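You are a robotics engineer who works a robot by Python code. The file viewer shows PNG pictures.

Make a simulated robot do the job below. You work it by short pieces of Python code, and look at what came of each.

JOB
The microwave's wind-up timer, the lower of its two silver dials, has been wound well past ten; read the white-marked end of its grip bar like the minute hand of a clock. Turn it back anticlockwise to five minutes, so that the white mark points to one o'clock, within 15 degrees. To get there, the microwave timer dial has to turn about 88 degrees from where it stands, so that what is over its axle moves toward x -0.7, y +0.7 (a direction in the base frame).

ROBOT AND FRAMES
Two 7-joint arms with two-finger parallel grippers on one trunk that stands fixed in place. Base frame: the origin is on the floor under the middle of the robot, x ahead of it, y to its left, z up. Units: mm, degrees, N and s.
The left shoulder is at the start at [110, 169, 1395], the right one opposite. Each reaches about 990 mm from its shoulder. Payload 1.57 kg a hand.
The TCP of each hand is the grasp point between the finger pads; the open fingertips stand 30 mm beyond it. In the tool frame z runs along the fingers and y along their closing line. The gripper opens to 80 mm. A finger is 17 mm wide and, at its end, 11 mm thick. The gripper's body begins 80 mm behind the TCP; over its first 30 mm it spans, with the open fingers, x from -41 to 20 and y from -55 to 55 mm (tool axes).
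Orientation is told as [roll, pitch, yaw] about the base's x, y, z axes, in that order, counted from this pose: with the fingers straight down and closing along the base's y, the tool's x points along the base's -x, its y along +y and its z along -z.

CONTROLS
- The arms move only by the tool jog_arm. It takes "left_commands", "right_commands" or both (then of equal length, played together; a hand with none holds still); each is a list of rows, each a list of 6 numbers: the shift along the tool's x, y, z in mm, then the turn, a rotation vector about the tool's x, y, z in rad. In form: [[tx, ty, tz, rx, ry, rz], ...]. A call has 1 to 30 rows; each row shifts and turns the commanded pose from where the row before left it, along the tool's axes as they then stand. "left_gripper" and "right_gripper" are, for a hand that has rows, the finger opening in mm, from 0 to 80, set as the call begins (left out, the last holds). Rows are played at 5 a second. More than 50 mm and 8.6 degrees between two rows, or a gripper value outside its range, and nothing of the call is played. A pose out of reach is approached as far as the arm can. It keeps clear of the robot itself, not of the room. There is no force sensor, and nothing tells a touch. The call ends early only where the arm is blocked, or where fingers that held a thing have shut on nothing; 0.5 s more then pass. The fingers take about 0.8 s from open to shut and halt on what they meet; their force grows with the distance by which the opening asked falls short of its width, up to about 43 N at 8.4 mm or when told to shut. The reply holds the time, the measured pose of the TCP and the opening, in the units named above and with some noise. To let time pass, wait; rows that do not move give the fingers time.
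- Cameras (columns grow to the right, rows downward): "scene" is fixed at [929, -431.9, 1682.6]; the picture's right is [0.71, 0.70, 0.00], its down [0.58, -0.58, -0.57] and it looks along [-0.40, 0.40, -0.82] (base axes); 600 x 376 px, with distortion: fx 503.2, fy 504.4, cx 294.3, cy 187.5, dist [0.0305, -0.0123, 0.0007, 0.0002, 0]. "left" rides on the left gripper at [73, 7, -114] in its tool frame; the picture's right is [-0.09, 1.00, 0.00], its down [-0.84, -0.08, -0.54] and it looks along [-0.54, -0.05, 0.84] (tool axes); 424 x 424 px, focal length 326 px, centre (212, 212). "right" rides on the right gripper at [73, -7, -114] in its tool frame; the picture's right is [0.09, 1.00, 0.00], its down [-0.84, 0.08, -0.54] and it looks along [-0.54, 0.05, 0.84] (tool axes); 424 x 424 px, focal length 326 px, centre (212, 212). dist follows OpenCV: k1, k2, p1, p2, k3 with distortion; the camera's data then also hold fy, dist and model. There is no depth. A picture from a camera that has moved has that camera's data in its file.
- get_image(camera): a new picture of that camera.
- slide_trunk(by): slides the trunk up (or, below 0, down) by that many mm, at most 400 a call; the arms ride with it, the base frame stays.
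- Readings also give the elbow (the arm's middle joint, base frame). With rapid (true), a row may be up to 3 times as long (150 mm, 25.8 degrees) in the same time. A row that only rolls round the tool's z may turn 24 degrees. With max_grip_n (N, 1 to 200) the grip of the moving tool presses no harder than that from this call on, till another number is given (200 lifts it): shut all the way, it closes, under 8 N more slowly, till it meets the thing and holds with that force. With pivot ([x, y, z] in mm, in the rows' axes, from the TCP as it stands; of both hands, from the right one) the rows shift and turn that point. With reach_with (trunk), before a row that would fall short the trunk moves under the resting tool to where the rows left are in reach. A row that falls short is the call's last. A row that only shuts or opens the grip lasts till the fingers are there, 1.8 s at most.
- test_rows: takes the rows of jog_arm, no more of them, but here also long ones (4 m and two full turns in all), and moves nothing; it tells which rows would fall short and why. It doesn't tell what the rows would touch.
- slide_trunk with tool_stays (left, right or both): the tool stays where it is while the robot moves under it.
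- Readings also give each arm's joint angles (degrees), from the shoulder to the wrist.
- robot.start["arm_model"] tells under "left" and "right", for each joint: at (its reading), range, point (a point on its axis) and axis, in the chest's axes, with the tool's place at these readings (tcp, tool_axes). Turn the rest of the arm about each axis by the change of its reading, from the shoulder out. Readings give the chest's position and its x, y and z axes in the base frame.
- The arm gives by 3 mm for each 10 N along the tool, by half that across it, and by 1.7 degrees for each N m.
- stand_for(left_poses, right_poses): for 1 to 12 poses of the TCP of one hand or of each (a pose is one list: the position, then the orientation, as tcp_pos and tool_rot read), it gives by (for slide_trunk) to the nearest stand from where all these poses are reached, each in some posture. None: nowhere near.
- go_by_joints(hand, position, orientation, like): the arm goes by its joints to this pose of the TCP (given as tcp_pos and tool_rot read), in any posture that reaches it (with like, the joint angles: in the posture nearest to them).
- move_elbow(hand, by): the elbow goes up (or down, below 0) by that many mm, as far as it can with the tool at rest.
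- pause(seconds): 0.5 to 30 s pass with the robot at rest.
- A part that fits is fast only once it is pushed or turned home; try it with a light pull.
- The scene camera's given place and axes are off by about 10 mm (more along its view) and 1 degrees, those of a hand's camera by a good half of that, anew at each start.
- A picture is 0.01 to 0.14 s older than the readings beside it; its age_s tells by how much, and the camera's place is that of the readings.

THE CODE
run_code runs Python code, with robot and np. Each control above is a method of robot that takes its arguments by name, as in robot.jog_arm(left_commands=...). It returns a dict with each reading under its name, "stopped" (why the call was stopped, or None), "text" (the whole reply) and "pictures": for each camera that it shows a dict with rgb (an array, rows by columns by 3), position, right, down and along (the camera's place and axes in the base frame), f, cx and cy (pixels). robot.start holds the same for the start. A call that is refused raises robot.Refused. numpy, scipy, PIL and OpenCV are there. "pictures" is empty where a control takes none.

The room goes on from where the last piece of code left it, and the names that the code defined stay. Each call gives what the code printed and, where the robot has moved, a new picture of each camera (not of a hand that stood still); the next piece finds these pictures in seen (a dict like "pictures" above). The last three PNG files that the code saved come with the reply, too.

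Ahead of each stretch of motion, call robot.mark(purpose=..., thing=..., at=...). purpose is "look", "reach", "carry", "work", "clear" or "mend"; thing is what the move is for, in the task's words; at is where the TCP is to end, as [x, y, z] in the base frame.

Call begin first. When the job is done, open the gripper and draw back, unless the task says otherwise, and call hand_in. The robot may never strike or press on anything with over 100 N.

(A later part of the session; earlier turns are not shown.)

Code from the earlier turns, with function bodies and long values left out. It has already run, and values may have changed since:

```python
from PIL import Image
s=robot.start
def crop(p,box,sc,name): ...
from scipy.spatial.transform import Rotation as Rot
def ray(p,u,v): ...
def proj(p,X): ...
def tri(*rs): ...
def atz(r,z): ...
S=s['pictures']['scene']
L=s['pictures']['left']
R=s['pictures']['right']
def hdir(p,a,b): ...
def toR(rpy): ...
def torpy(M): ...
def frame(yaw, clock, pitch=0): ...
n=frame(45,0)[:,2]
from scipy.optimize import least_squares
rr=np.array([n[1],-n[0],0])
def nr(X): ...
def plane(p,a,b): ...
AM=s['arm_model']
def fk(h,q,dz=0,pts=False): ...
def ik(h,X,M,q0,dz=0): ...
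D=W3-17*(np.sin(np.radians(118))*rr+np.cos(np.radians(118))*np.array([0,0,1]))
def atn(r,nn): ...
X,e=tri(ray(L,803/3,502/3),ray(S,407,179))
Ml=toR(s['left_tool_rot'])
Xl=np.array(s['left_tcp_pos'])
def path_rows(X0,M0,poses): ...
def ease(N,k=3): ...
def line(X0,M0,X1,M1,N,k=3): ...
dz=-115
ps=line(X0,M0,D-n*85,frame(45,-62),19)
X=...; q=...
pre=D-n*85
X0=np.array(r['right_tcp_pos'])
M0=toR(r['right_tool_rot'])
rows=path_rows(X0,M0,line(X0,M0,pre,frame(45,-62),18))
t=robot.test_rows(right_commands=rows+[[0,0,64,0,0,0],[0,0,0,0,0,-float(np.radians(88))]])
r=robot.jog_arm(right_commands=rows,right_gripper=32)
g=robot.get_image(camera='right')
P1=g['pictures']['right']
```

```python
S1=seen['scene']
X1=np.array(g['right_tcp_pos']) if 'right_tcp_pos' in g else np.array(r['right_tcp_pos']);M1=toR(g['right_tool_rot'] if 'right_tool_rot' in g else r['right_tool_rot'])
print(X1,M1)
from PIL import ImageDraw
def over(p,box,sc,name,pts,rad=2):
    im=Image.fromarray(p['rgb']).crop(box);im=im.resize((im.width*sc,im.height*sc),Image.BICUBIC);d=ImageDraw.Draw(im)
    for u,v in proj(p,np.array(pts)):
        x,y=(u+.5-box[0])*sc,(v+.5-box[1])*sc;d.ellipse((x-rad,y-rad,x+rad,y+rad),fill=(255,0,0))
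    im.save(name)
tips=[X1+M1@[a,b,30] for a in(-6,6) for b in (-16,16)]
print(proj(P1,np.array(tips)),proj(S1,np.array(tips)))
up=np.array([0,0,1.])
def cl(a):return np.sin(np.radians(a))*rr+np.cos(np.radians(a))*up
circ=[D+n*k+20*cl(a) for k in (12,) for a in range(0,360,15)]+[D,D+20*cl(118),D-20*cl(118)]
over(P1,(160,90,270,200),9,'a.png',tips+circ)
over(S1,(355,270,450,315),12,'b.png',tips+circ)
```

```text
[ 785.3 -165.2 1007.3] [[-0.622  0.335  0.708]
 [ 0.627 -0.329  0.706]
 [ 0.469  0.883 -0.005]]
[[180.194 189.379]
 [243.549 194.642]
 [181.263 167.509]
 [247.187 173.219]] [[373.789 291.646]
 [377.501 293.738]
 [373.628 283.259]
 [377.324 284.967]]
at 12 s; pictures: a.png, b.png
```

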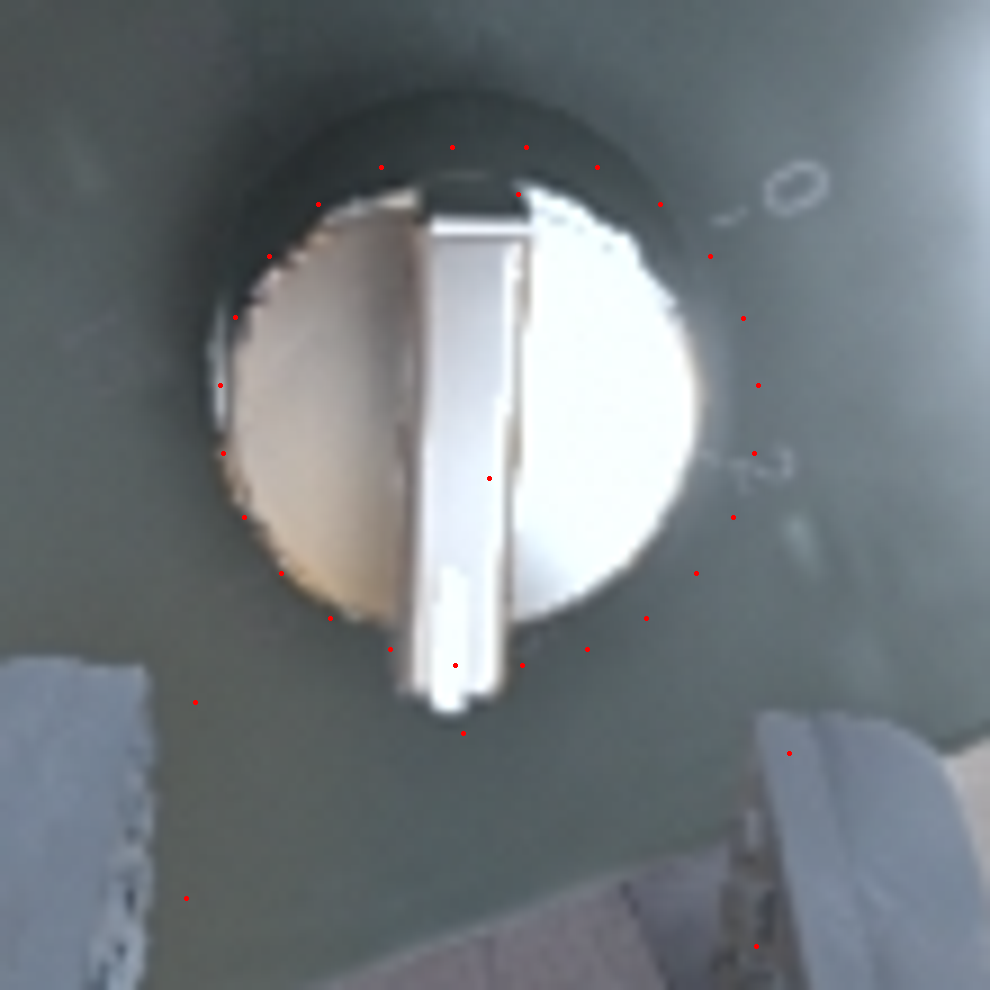

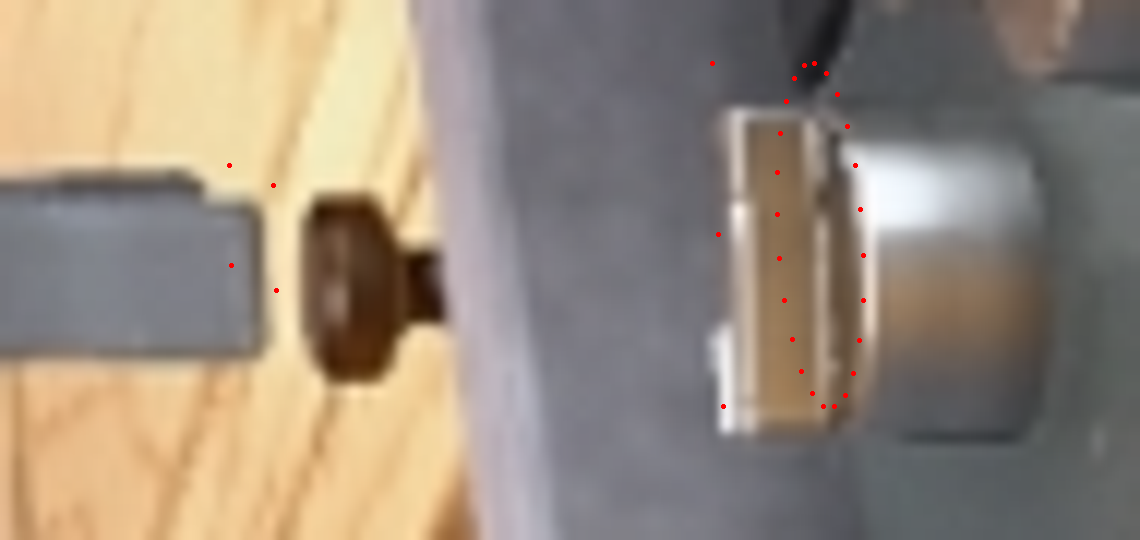

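```python
def avg(cam,k=6):
    ps=[robot.get_image(camera=cam)['pictures'][cam] for _ in range(k)]
    p=dict(ps[0]);p['rgb']=np.mean([q['rgb'] for q in ps],0).round().astype(np.uint8)
    for a in('position','right','down','along'):p[a]=np.mean([q[a] for q in ps],0)
    return p
crop(P1,(0,0,424,424),3,'a.png')
crop(P1,(120,150,310,375),5,'b.png')
crop(S1,(260,170,530,360),5,'c.png')
```

```text
at 12 s; pictures: a.png, b.png, c.png
```

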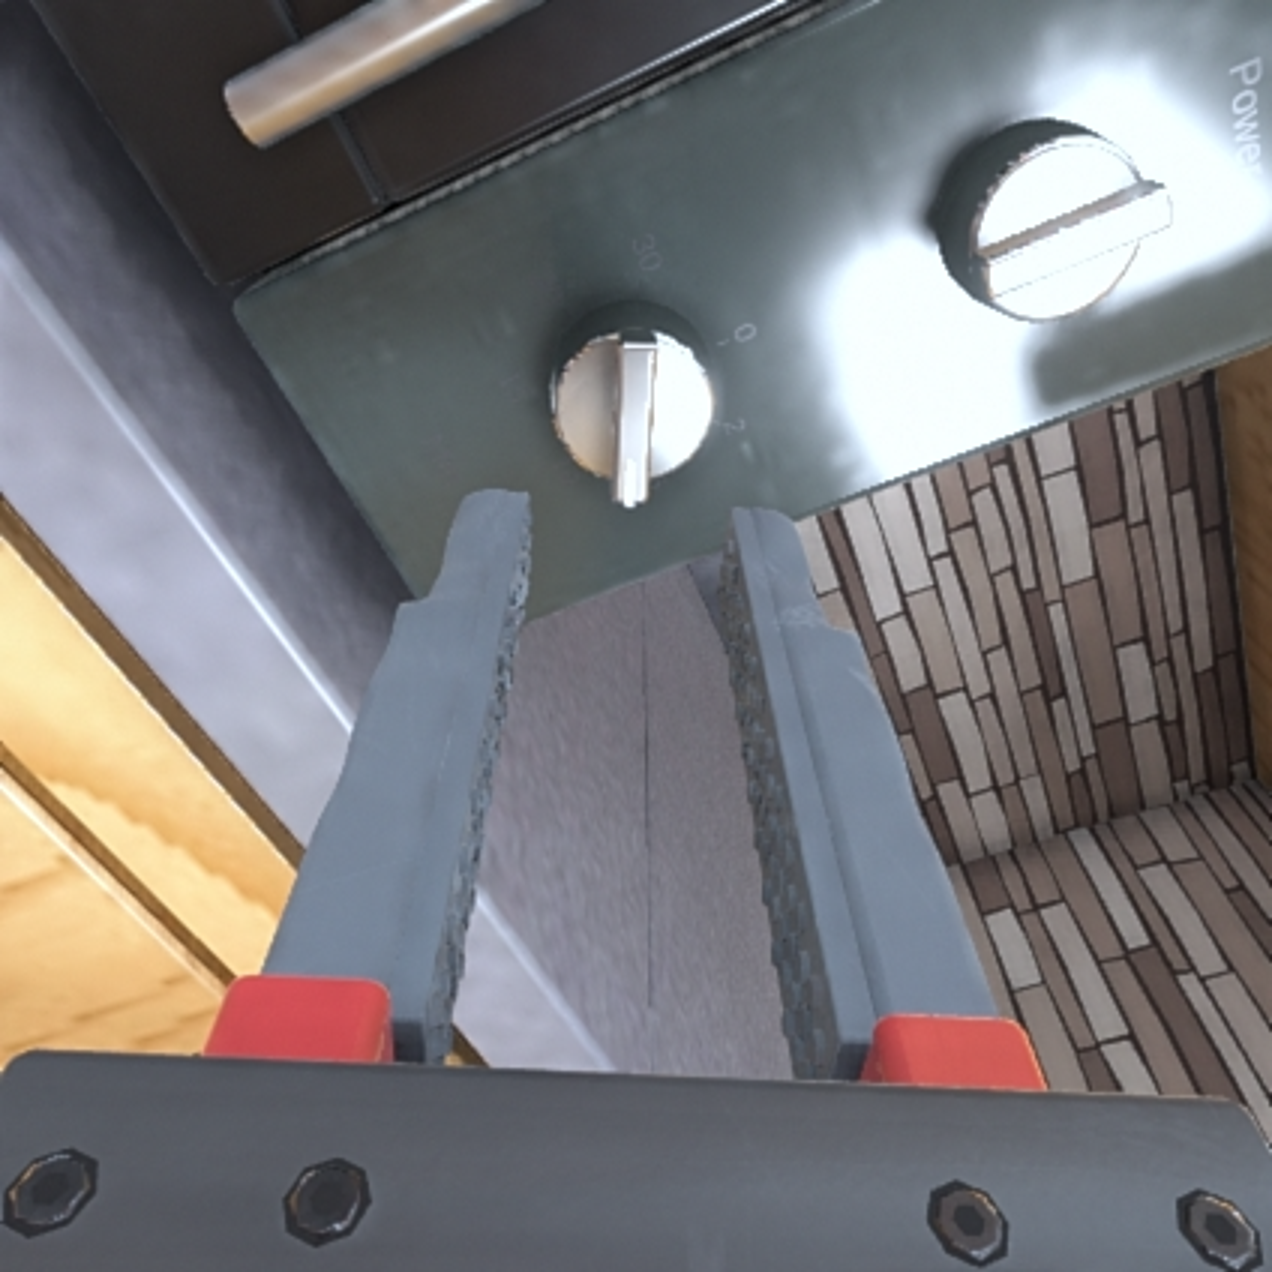

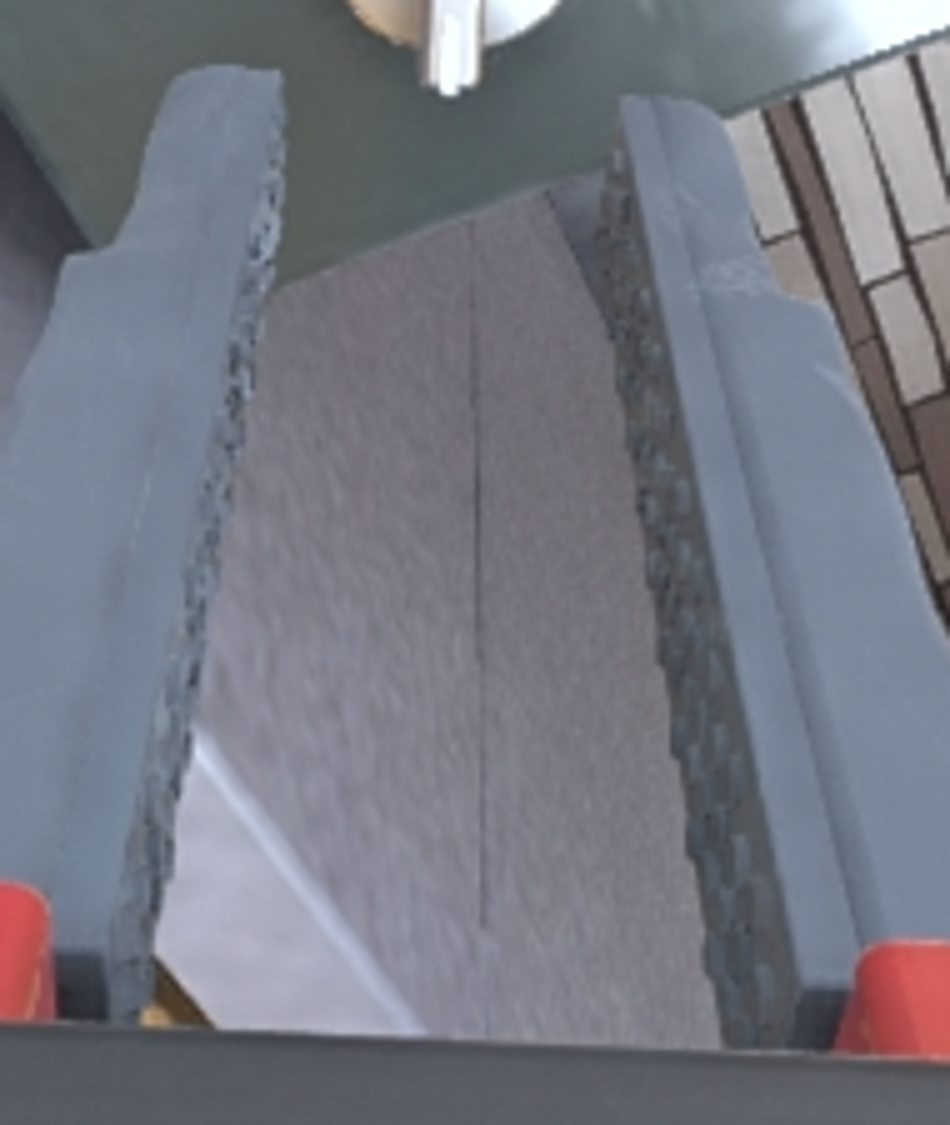

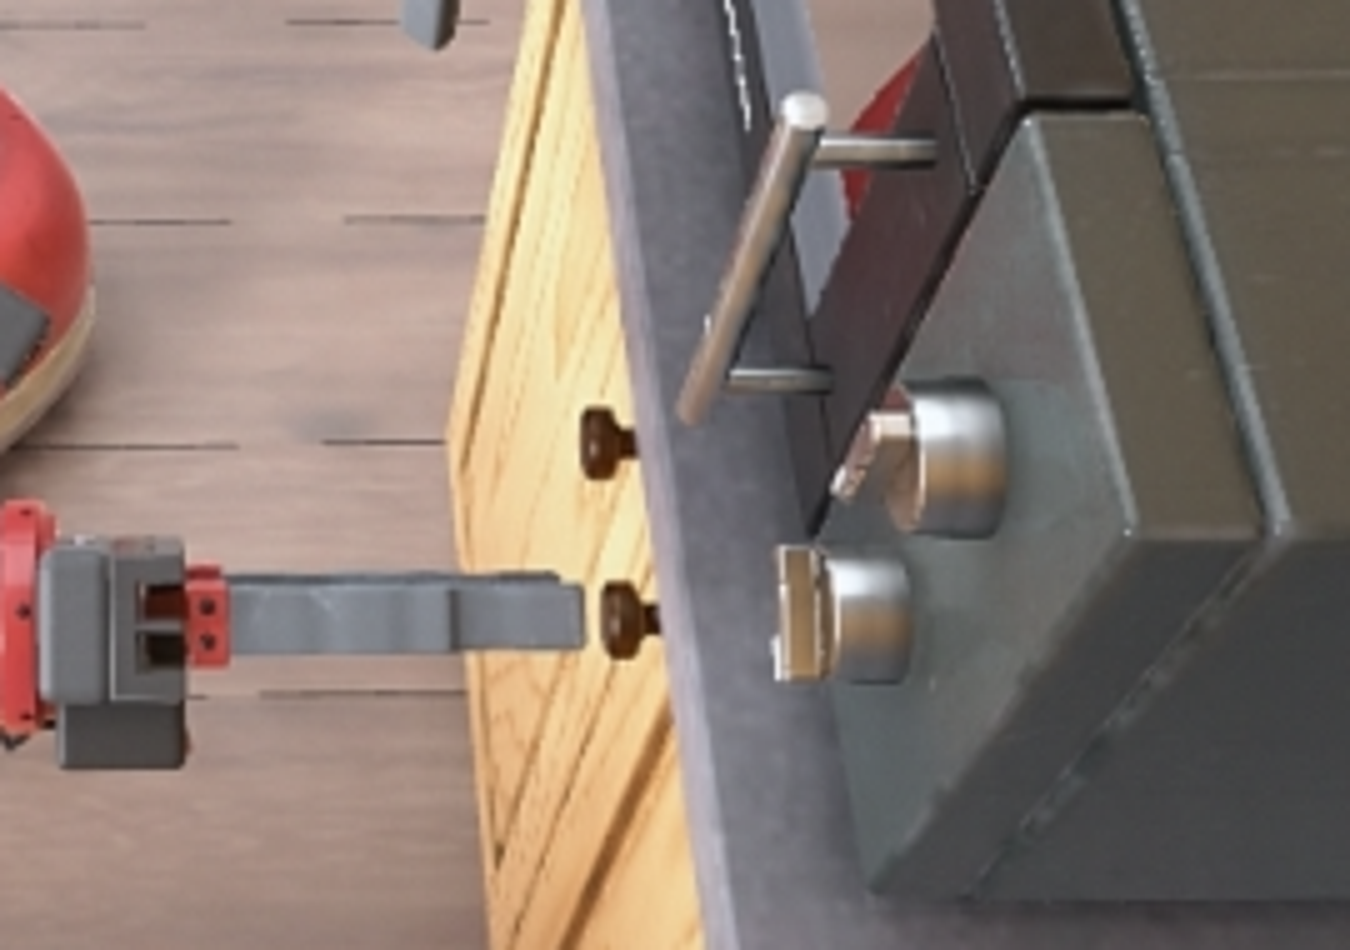

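```python
def adj(p,d):
    B=np.stack([p['right'],p['down'],p['along']],1);U,_,Vt=np.linalg.svd(B);B=U@Vt
    B2=B@Rot.from_rotvec(np.radians(d[3:6])).as_matrix()
    q=dict(p);q['position']=p['position']+B@d[:3];q['right'],q['down'],q['along']=B2.T;return q
T=lambda t:X1+M1@np.array(t,float)
def res(x,verb=False):
    H=adj(P1,x[0:6]);C=adj(S1,x[6:12]);Lc=adj(L,x[12:18]);H0=adj(R,x[0:6])
    Dd=x[18:21];a,hl,dep,rad=x[21:25];hb=x[25:28];pc=x[28:31];dzu,au=x[31:33];zb,e=x[33:35];s1=x[35:39];k2=x[39:42]
    o=[]
    def ob(c,X,uv,sg=0.7):
        d=(proj(c,X)[0]-np.array(uv));o.extend(d/sg)
        if verb:print(np.array(uv).round(1),d.round(1))
    ob(H,T([8.5,-16-e,30]),(175.6,164));ob(H,T([8.5,16+e,30]),(244.2,169.2))
    ob(H,T([8.5,-40-e,30]),(127.7,161.7));ob(H,T([8.5,40+e,30]),(290.7,173.3));ob(H,T([-8.5,40+e,30]),(853/3,603/3),1)
    ob(H,T([8.5,-16-e,zb]),(142,341),1.5);ob(H,T([8.5,16+e,zb]),(280,348),1.5)
    ob(H,T([s1[0],-s1[1],s1[3]]),(327/3,1202/3));ob(H,T([s1[0],s1[1],s1[3]]),(967/3,1223/3))
    ob(H,T([s1[0],-s1[2],s1[3]]),(51/3,1192/3));ob(H,T([s1[0],s1[2],s1[3]]),(1219/3,1231/3))
    ob(H,Dd-hl*cl(a),(160+478/9,90+225/9));ob(H,Dd+hl*cl(a),(160+452/9,90+695/9))
    ob(H,Dd+dep*n,(160+463/9,90+410/9),1.2)
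    ob(H,hb,(243/3,117/3),1);ob(H,pc,(235/3,300/3),1.5)
    ob(H,Dd+dzu*up+hl*cl(au),(1168/3,208/3),1.2);ob(H,Dd+dzu*up-hl*cl(au),(990/3,280/3),1.2)
    ob(C,T([0,22,30]),(377.1,293.3),.5);ob(C,T([8.5,-18,30]),(372.1,284.3),.7)
    ob(C,Dd-hl*cl(a),(355+735/12,270+116/12),.5);ob(C,Dd+hl*cl(a),(355+738/12,270+428/12),.5)
    ob(C,Dd+dep*n,(355+832/12,270+272/12),.7)
    ob(C,hb,(260+689/5,170+413/5),1);ob(C,pc,(260+820/5,170+537/5),1)
    ob(C,Dd+dzu*up+hl*cl(au),(390+398/9,220+318/9));ob(C,Dd+dzu*up-hl*cl(au),(390+345/9,220+435/9))
    ob(Lc,Dd+hl*cl(a),(80+175/9,280+385/9),1.2);ob(Lc,Dd-hl*cl(a),(80+285/9,280+357/9),1);ob(Lc,hb,(442/3,750/3),1.2)
    ob(Lc,k2,(522/3,513/3),1.5);ob(H0,k2,(1212/3,524/3),1.5);ob(C,k2,(260+612/5,170+620/5),1.2)
    ob(H0,Dd+(hl-5)*cl(a)-n*1.5,(384+470/16,290+415/16),2)
    o.extend(x[0:3]/4);o.extend(x[3:6]/.5);o.extend(x[6:9]/[8,8,14]);o.extend(x[9:12]/.8);o.extend(x[12:15]/4);o.extend(x[15:18]/.5)
    o.append((s1[0]-20)/1);o.append(e/.7)
    return np.array(o)
x0=np.r_[np.zeros(18),D,118,19,12,18,787,-54,964,560*n+620*rr+935*up,100,0,-55,0,20,12,22,-90,783,-40,770]
so=least_squares(res,x0);x=so.x;res(x,True);sd=np.sqrt(np.diag(np.linalg.pinv(so.jac.T@so.jac)))
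print('cams',x[:18].reshape(3,6));print('D',x[18:21],sd[18:21],nr(x[18:21]),'angle,hl,dep',x[21:24],sd[21:24],'upper',x[31:33],x[33:39])
print('in tool',M1.T@(x[18:21]-X1))
```

```text
[175.6 164. ] [0.7 0.6]
[244.2 169.2] [-0.7  0.2]
[127.7 161.7] [-0.5 -0.7]
[290.7 173.3] [ 0.1 -0.4]
[284.3 201. ] [-0.4  0.7]
[142 341] [-0.8  0.3]
[280 348] [ 0.3 -0.6]
[109.  400.7] [ 0.2 -0.3]
[322.3 407.7] [0.2 0.1]
[ 17.  397.3] [-0.1 -0.1]
[406.3 410.3] [-0.1  0.3]
[213.1 115. ] [-0.1  0.3]
[210.2 167.2] [-0.  -0.2]
[211.4 135.6] [0.1 0.7]
[81. 39.] [0.1 0.2]
[ 78.3 100. ] [ 0.2 -1.8]
[389.3  69.3] [ 0.7 -0.4]
[330.   93.3] [-0.7  0.4]
[377.1 293.3] [-0.1 -0.1]
[372.1 284.3] [0.2 0.3]
[416.2 279.7] [-0.5 -0.2]
[416.5 305.7] [ 0.3 -0.1]
[424.3 292.7] [ 0.2 -0.2]
[397.8 252.6] [ 0.2 -0.6]
[424.  277.4] [-0.5  1.8]
[434.2 255.3] [0.4 0.3]
[428.3 268.3] [-0.1 -0.1]
[ 99.4 322.8] [1.  0.1]
[111.7 319.7] [-0.5  0.3]
[147.3 250. ] [ 0.  -0.5]
[174. 171.] [-0.4 -0.4]
[404.  174.7] [0.1 0.1]
[382.4 294. ] [0.4 0. ]
[413.4 315.9] [ 1.2 -0.4]
cams [[ 2.198 -0.639 -5.887 -0.284 -0.059  0.825]
 [ 2.98  -5.09   4.638 -0.081 -0.02   0.166]
 [ 0.43  -1.757 -0.627  0.264  0.028 -0.17 ]]
D [ 849.423 -103.696 1008.159] [0.959 0.573 0.413] [ 527.309  673.957 1008.159] angle,hl,dep [116.278  17.986  11.624] [0.967 0.279 0.995] upper [96.578  0.207] [-69.569   0.749  19.694  18.358  33.479 -88.942]
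in tool [-0.958  1.948 88.829]
at 12 s; pictures: none, as the robot has not moved
```

```python
D=x[18:21].copy();dH=x[0:6].copy();dS=x[6:12].copy()
G=D-n*21.5
robot.mark(purpose='reach',thing='microwave timer dial',at=[float(v) for v in G])
rows=path_rows(X1,M1,line(X1,M1,G,frame(45,-63),7,2))
r=robot.jog_arm(right_commands=rows);print(r['text']);print(G)
P2=robot.get_image(camera='right')['pictures']['right'];S2=robot.get_image(camera='scene')['pictures']['scene']
pts=[D,D+18*cl(117),D-18*cl(117)]+[D+11.6*n+18*cl(a) for a in range(0,360,20)]
over(adj(P2,dH),(140,120,290,270),6,'a.png',pts);over(adj(S2,dS),(380,270,460,315),12,'b.png',pts[:3])
```

```text
time: 13.9
left_tcp_pos: [637.7, 33.4, 1021.1]
left_tool_rot: [0.1, 0.2, 0.0]
left_finger_gap: 79.9
left_joint angles: [33.2, 36.9, -29.4, 4.9, 20.0, -39.6, 34.0]
left_elbow: [473.3, 140.8, 1240.2]
right_tcp_pos: [832.5, -118.3, 1008.3]
right_tool_rot: [90.4, 27.0, -44.7]
right_finger_gap: 31.9
right_joint angles: [46.1, 21.4, -20.4, 5.4, 73.0, -17.9, 28.3]
right_elbow: [461.3, -289.8, 1006.5]
right joints allow a turn about the tool's z of: [190.0, -210.0]
trunk travel left (down, up): [-594.0, 296.0]
chest position: [3.4, 0.3, 1193.9]
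chest axes: [[1.0, -0.0001, -0.0035], [0.0001, 1.0, 0.0004], [0.0035, -0.0004, 1.0]]
[ 834.22  -118.899 1008.159]
at 14 s; pictures: scene, right, a.png, b.png
```

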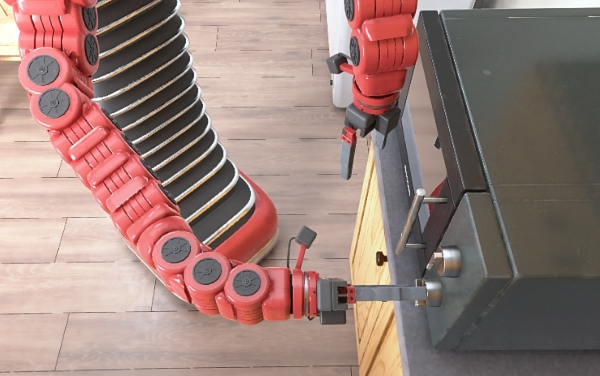

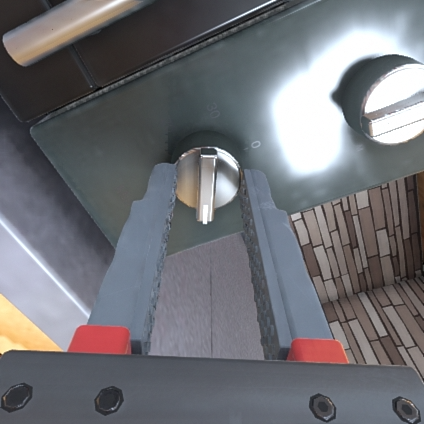

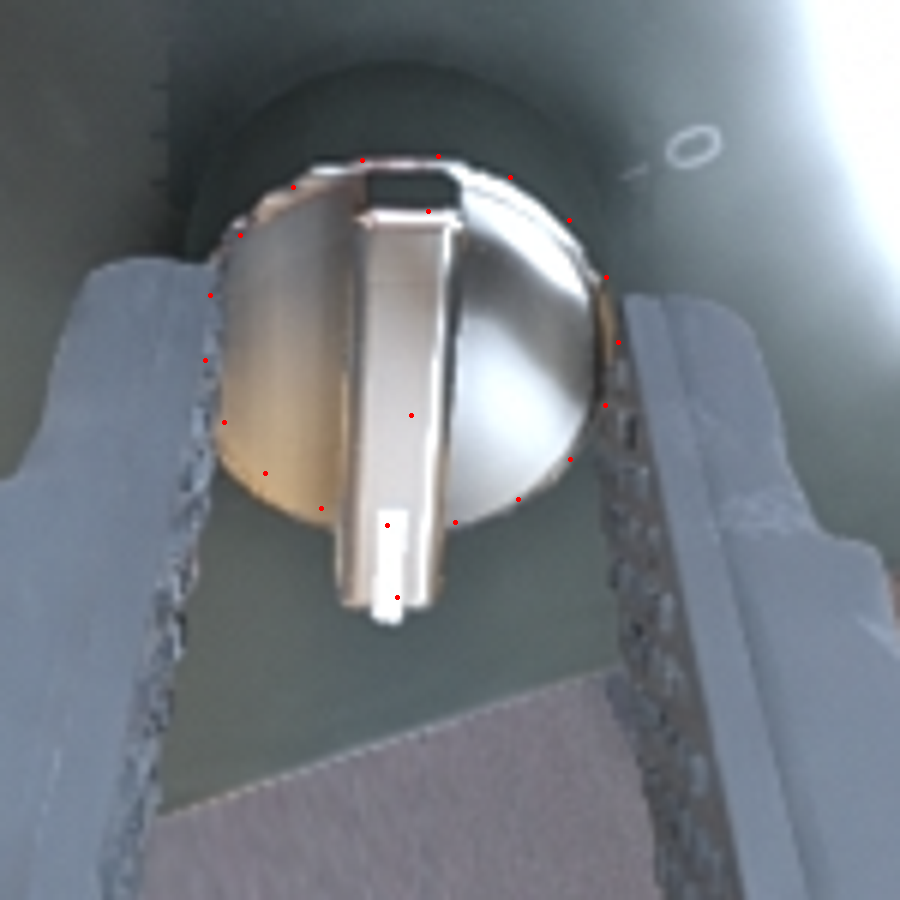

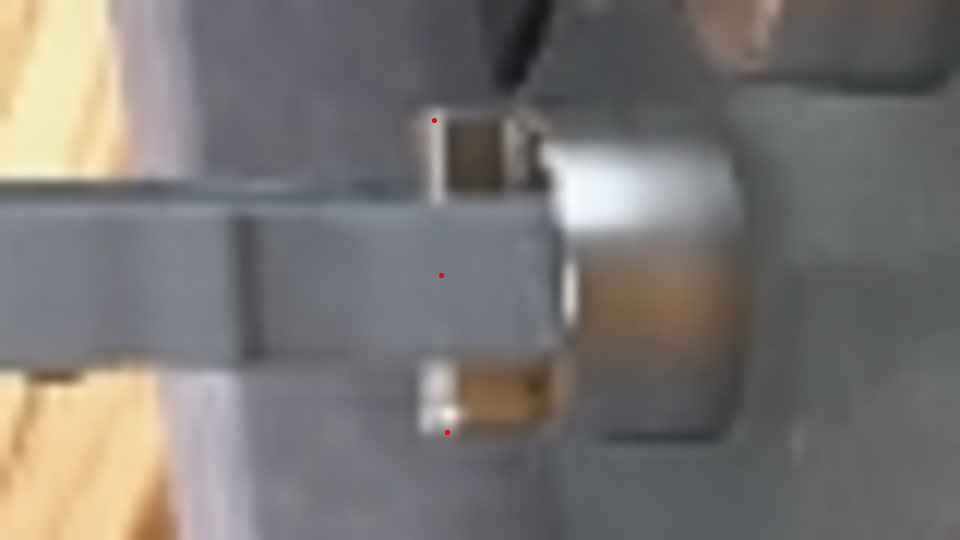

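```python
X2=np.array(r['right_tcp_pos']);M2=toR(r['right_tool_rot']);H2=adj(P2,dH)
print(P2['position'],X2+M2@[73,-7,-114])
for nn in (526,527.3):
    a=atn(ray(H2,140+411/6,120+215/6),nn);b=atn(ray(H2,140+387/6,120+605/6),nn);c=(a+b)/2
    print(c,M2.T@(c-X2),np.linalg.norm(b-a),np.degrees(np.arctan2((b-a)@rr,(b-a)[2])))
c=atn(ray(H2,140+403/6,120+355/6),538.9);print(M2.T@(c-X2))
```

```text
[ 704.5 -151.3 1034.7] [ 703.601 -151.054 1034.495]
[ 848.337 -104.461 1007.322] [-1.8   -0.327 20.975] 36.211623973475774 116.15479498162505
[ 849.726 -104.011 1007.035] [-2.528 -0.287 22.272] 36.54919578237613 116.15479498162505
[-2.339  0.023 33.874]
at 14 s; pictures: none, as the robot has not moved
```

```python
r=robot.jog_arm(right_commands=[[0,0,0,0,0,0]],right_gripper=0,max_grip_n=30);print(r['text'])
P3=robot.get_image(camera='right')['pictures']['right']
crop(P3,(140,120,290,270),6,'a.png')
```

```text
time: 17.9
left_tcp_pos: [637.6, 33.5, 1021.2]
left_tool_rot: [0.0, 0.2, 0.0]
left_finger_gap: 79.9
left_joint angles: [33.1, 36.9, -29.4, 4.9, 20.0, -39.6, 34.0]
left_elbow: [473.3, 140.8, 1240.2]
right_tcp_pos: [833.8, -118.7, 1008.1]
right_tool_rot: [90.1, 27.0, -44.7]
right_finger_gap: 8.8
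right_joint angles: [46.3, 21.4, -20.6, 5.4, 72.5, -17.9, 28.4]
right_elbow: [460.6, -289.1, 1006.2]
right joints allow a turn about the tool's z of: [190.0, -210.0]
trunk travel left (down, up): [-594.0, 296.0]
chest position: [3.3, 0.5, 1193.9]
chest axes: [[1.0, 0.0001, -0.0034], [-0.0001, 1.0, 0.0003], [0.0034, -0.0003, 1.0]]
at 18 s; pictures: scene, right, a.png
```

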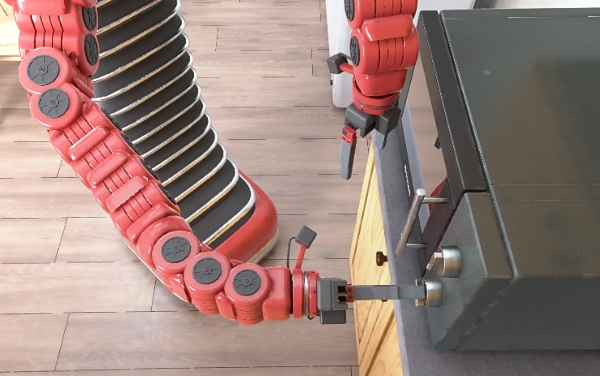

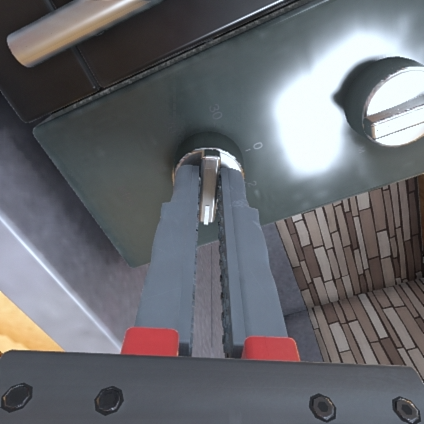

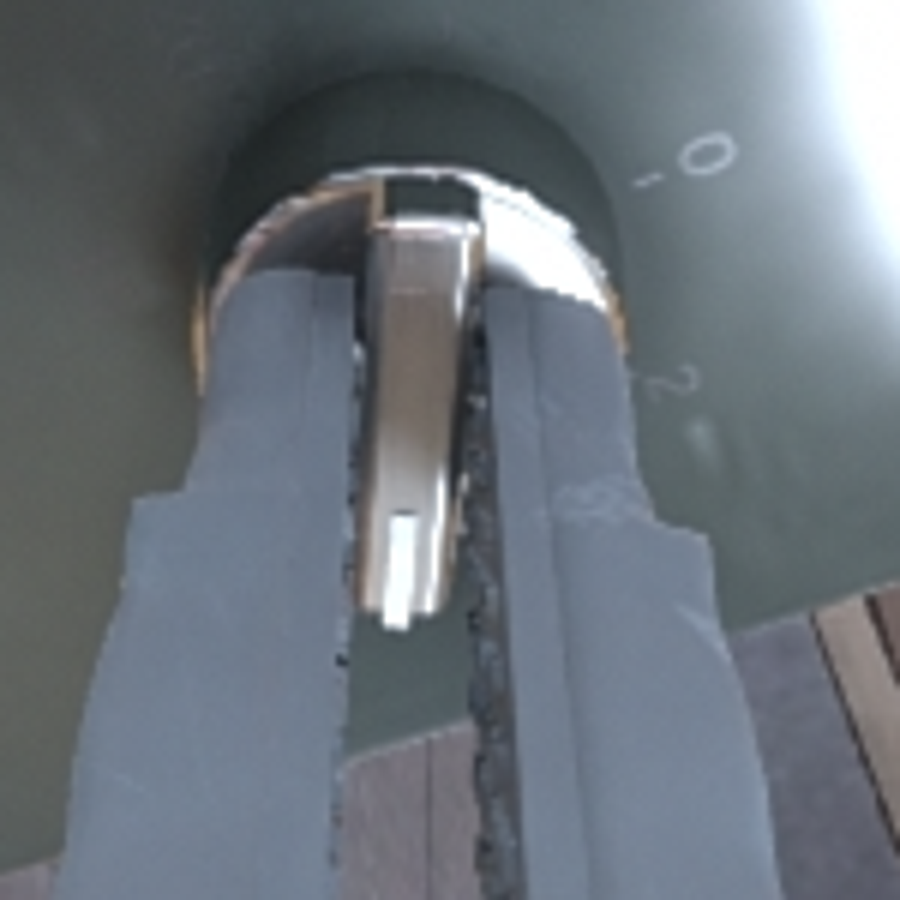

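```python
robot.mark(purpose='work',thing='microwave timer dial',at=[float(v) for v in G])
st=np.diff(np.r_[0,ease(13,2)])*np.radians(-87)
r=robot.jog_arm(right_commands=[[0,0,0,0,0,float(a)] for a in st],pivot=[-1.2,0,22]);print(r['text'])
P4=robot.get_image(camera='right')['pictures']['right'];S4=robot.get_image(camera='scene')['pictures']['scene']
crop(P4,(140,120,290,270),6,'a.png');crop(S4,(380,235,470,320),10,'b.png')
M4=toR(r['right_tool_rot']);print(np.degrees(np.arctan2(-M4[:,0]@rr,-M4[2,0])))
```

```text
time: 21.4
left_tcp_pos: [637.5, 33.8, 1021.2]
left_tool_rot: [0.0, 0.2, 0.0]
left_finger_gap: 79.9
left_joint angles: [33.2, 36.9, -29.4, 4.9, 20.0, -39.6, 34.0]
left_elbow: [473.3, 140.8, 1240.2]
right_tcp_pos: [833.1, -117.9, 1006.2]
right_tool_rot: [90.3, -60.0, -44.9]
right_finger_gap: 8.8
right_joint angles: [25.1, 19.3, -6.7, 10.5, 77.1, -20.3, -48.0]
right_elbow: [465.2, -274.5, 974.3]
right joints allow a turn about the tool's z of: [280.0, -120.0]
trunk travel left (down, up): [-594.0, 296.0]
chest position: [3.4, 0.2, 1193.9]
chest axes: [[1.0, 0.0, -0.0033], [0.0, 1.0, 0.0], [0.0033, 0.0, 1.0]]
29.99996221250846
at 22 s; pictures: scene, right, a.png, b.png
```

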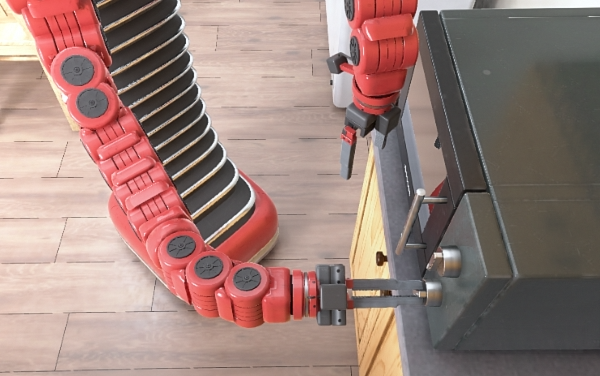

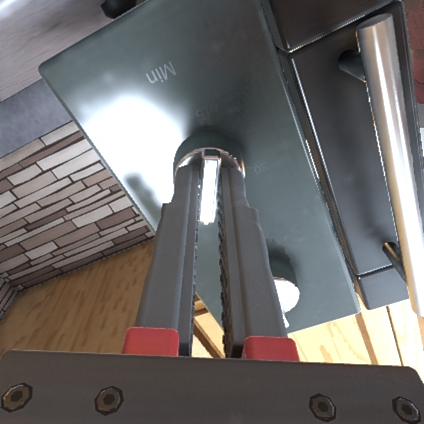

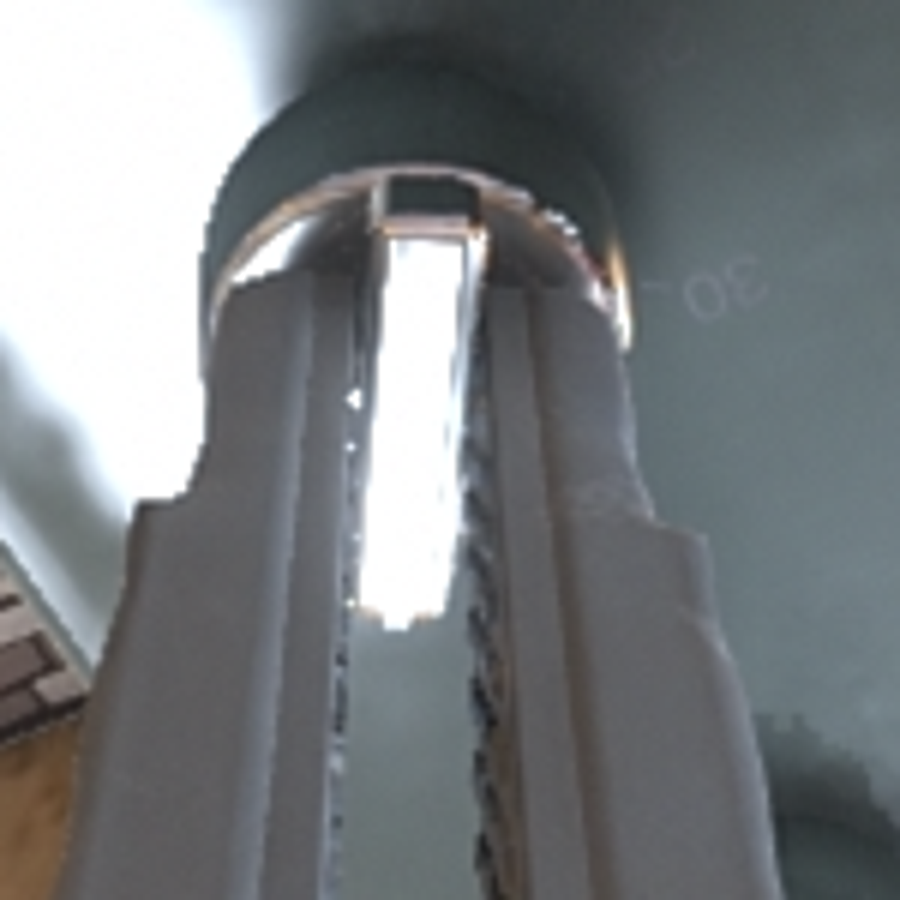

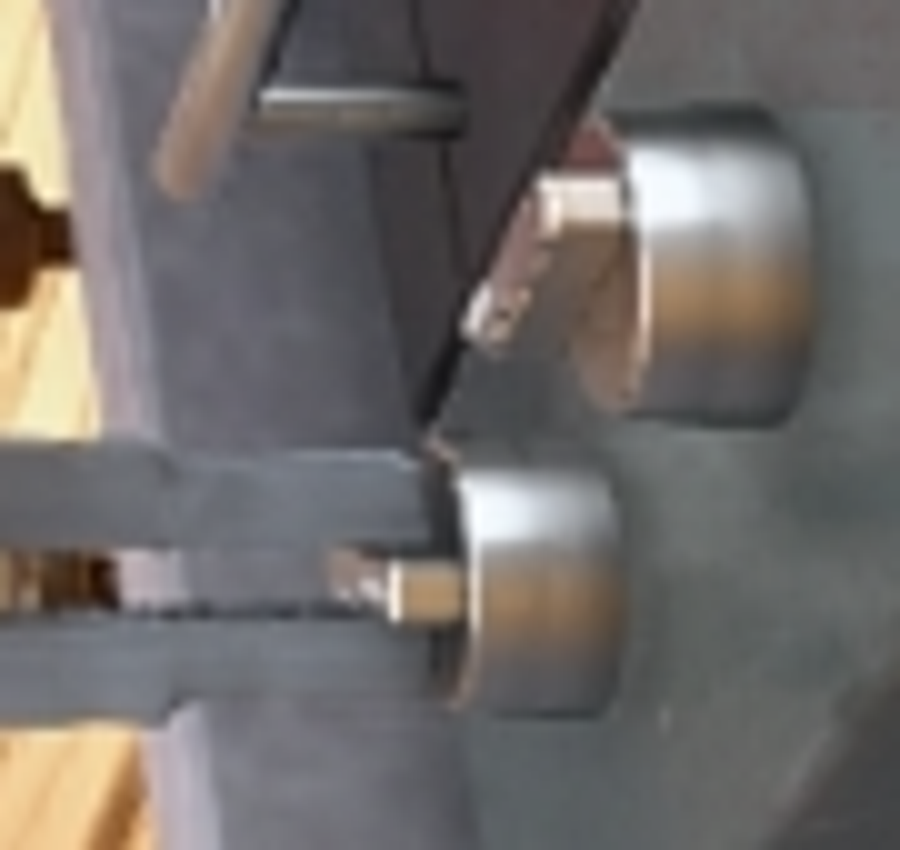

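```python
robot.mark(purpose='clear',thing='microwave timer dial',at=[float(v) for v in G-n*110])
st=np.diff(np.r_[0,ease(7,2)])*-110
r=robot.jog_arm(right_commands=[[0]*6]*3+[[0,0,float(a),0,0,0] for a in st],right_gripper=60,max_grip_n=200);print(r['text'])
P5=robot.get_image(camera='right')['pictures']['right'];S5=robot.get_image(camera='scene')['pictures']['scene']
over(adj(P5,dH),(165,75,265,175),9,'a.png',[D+k*cl(30) for k in (-18,0,18)]);crop(S5,(380,235,470,320),10,'b.png')
```

```text
time: 25.9
left_tcp_pos: [637.6, 33.2, 1021.1]
left_tool_rot: [0.1, 0.2, 0.0]
left_finger_gap: 79.9
left_joint angles: [33.1, 36.9, -29.4, 4.8, 20.0, -39.6, 33.9]
left_elbow: [473.3, 140.8, 1240.2]
right_tcp_pos: [756.4, -197.2, 1005.7]
right_tool_rot: [90.2, -60.2, -45.0]
right_finger_gap: 60.3
right_joint angles: [31.7, 14.8, -3.6, 17.2, 78.0, -25.1, -36.2]
right_elbow: [401.7, -315.7, 936.2]
right joints allow a turn about the tool's z of: [210.0, -130.0]
trunk travel left (down, up): [-594.0, 296.0]
chest position: [3.9, -2.3, 1194.6]
chest axes: [[1.0, 0.0, -0.0033], [0.0, 1.0, 0.0005], [0.0033, -0.0005, 1.0]]
at 26 s; pictures: scene, right, a.png, b.png
```

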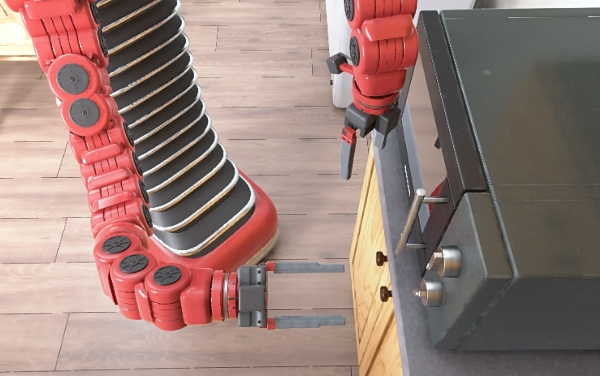

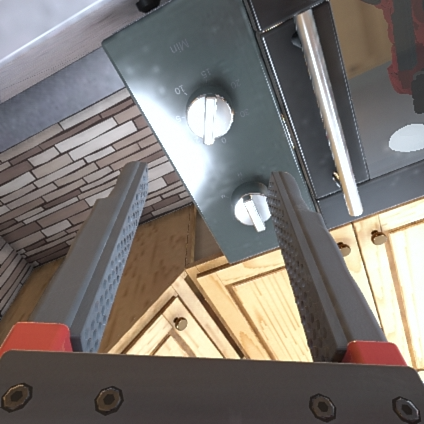

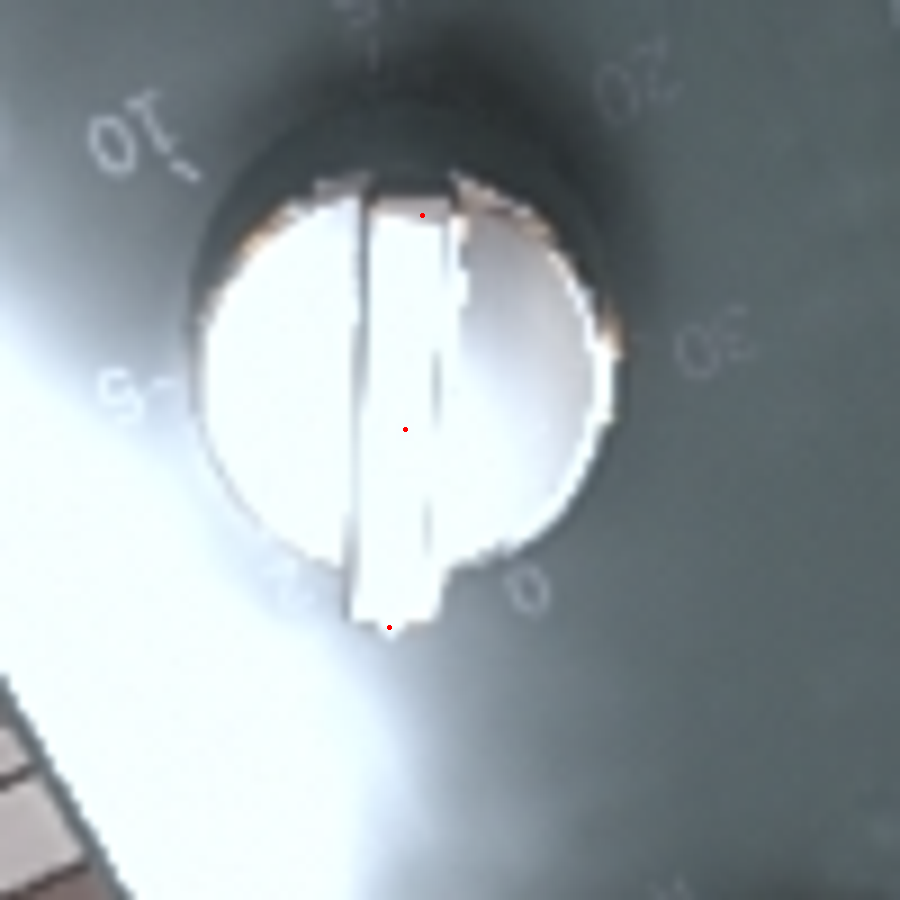

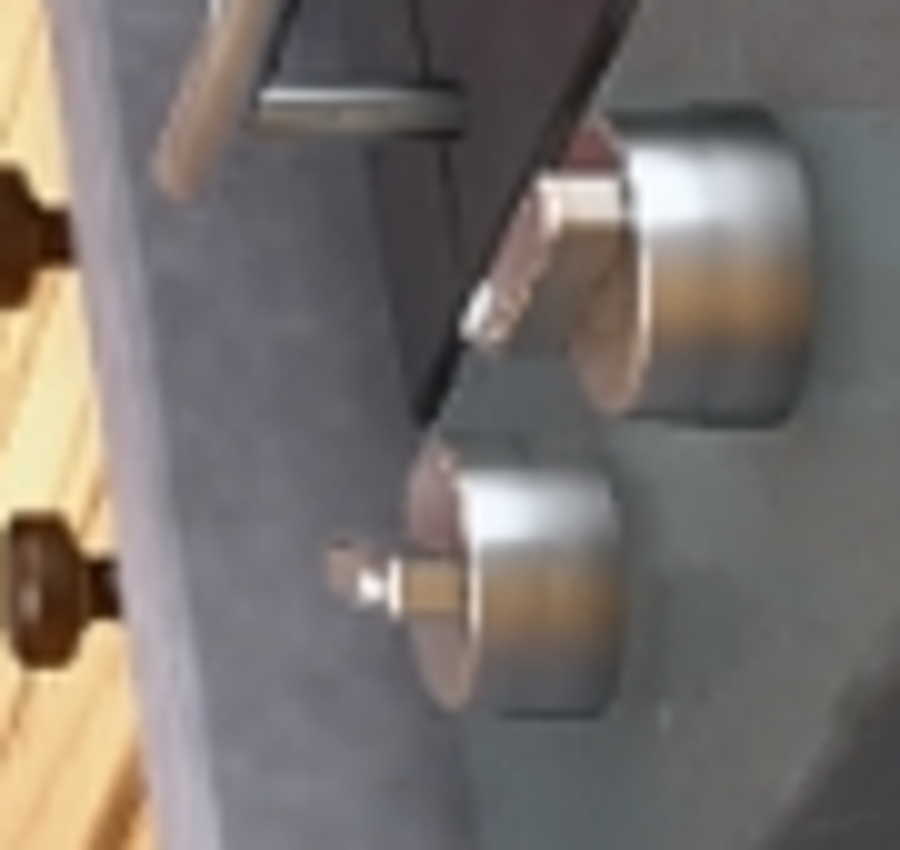

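```python
H5=adj(P5,dH)
a=atn(ray(H5,165+412/9,75+212/9),527);b=atn(ray(H5,165+392/9,75+620/9),527)
print(np.degrees(np.arctan2((b-a)@rr,(b-a)[2])),np.linalg.norm(b-a))
a=atn(ray(H5,103,43),560);b=atn(ray(H5,229,262),560);print('panel edge',np.degrees(np.arctan2((b-a)@rr,(b-a)[2])))
```

```text
28.290503654788314 35.580793623528734
panel edge 0.5375978126918863
at 26 s; pictures: none, as the robot has not moved
```

Request:
hand_in()

```text
Handed in.
```

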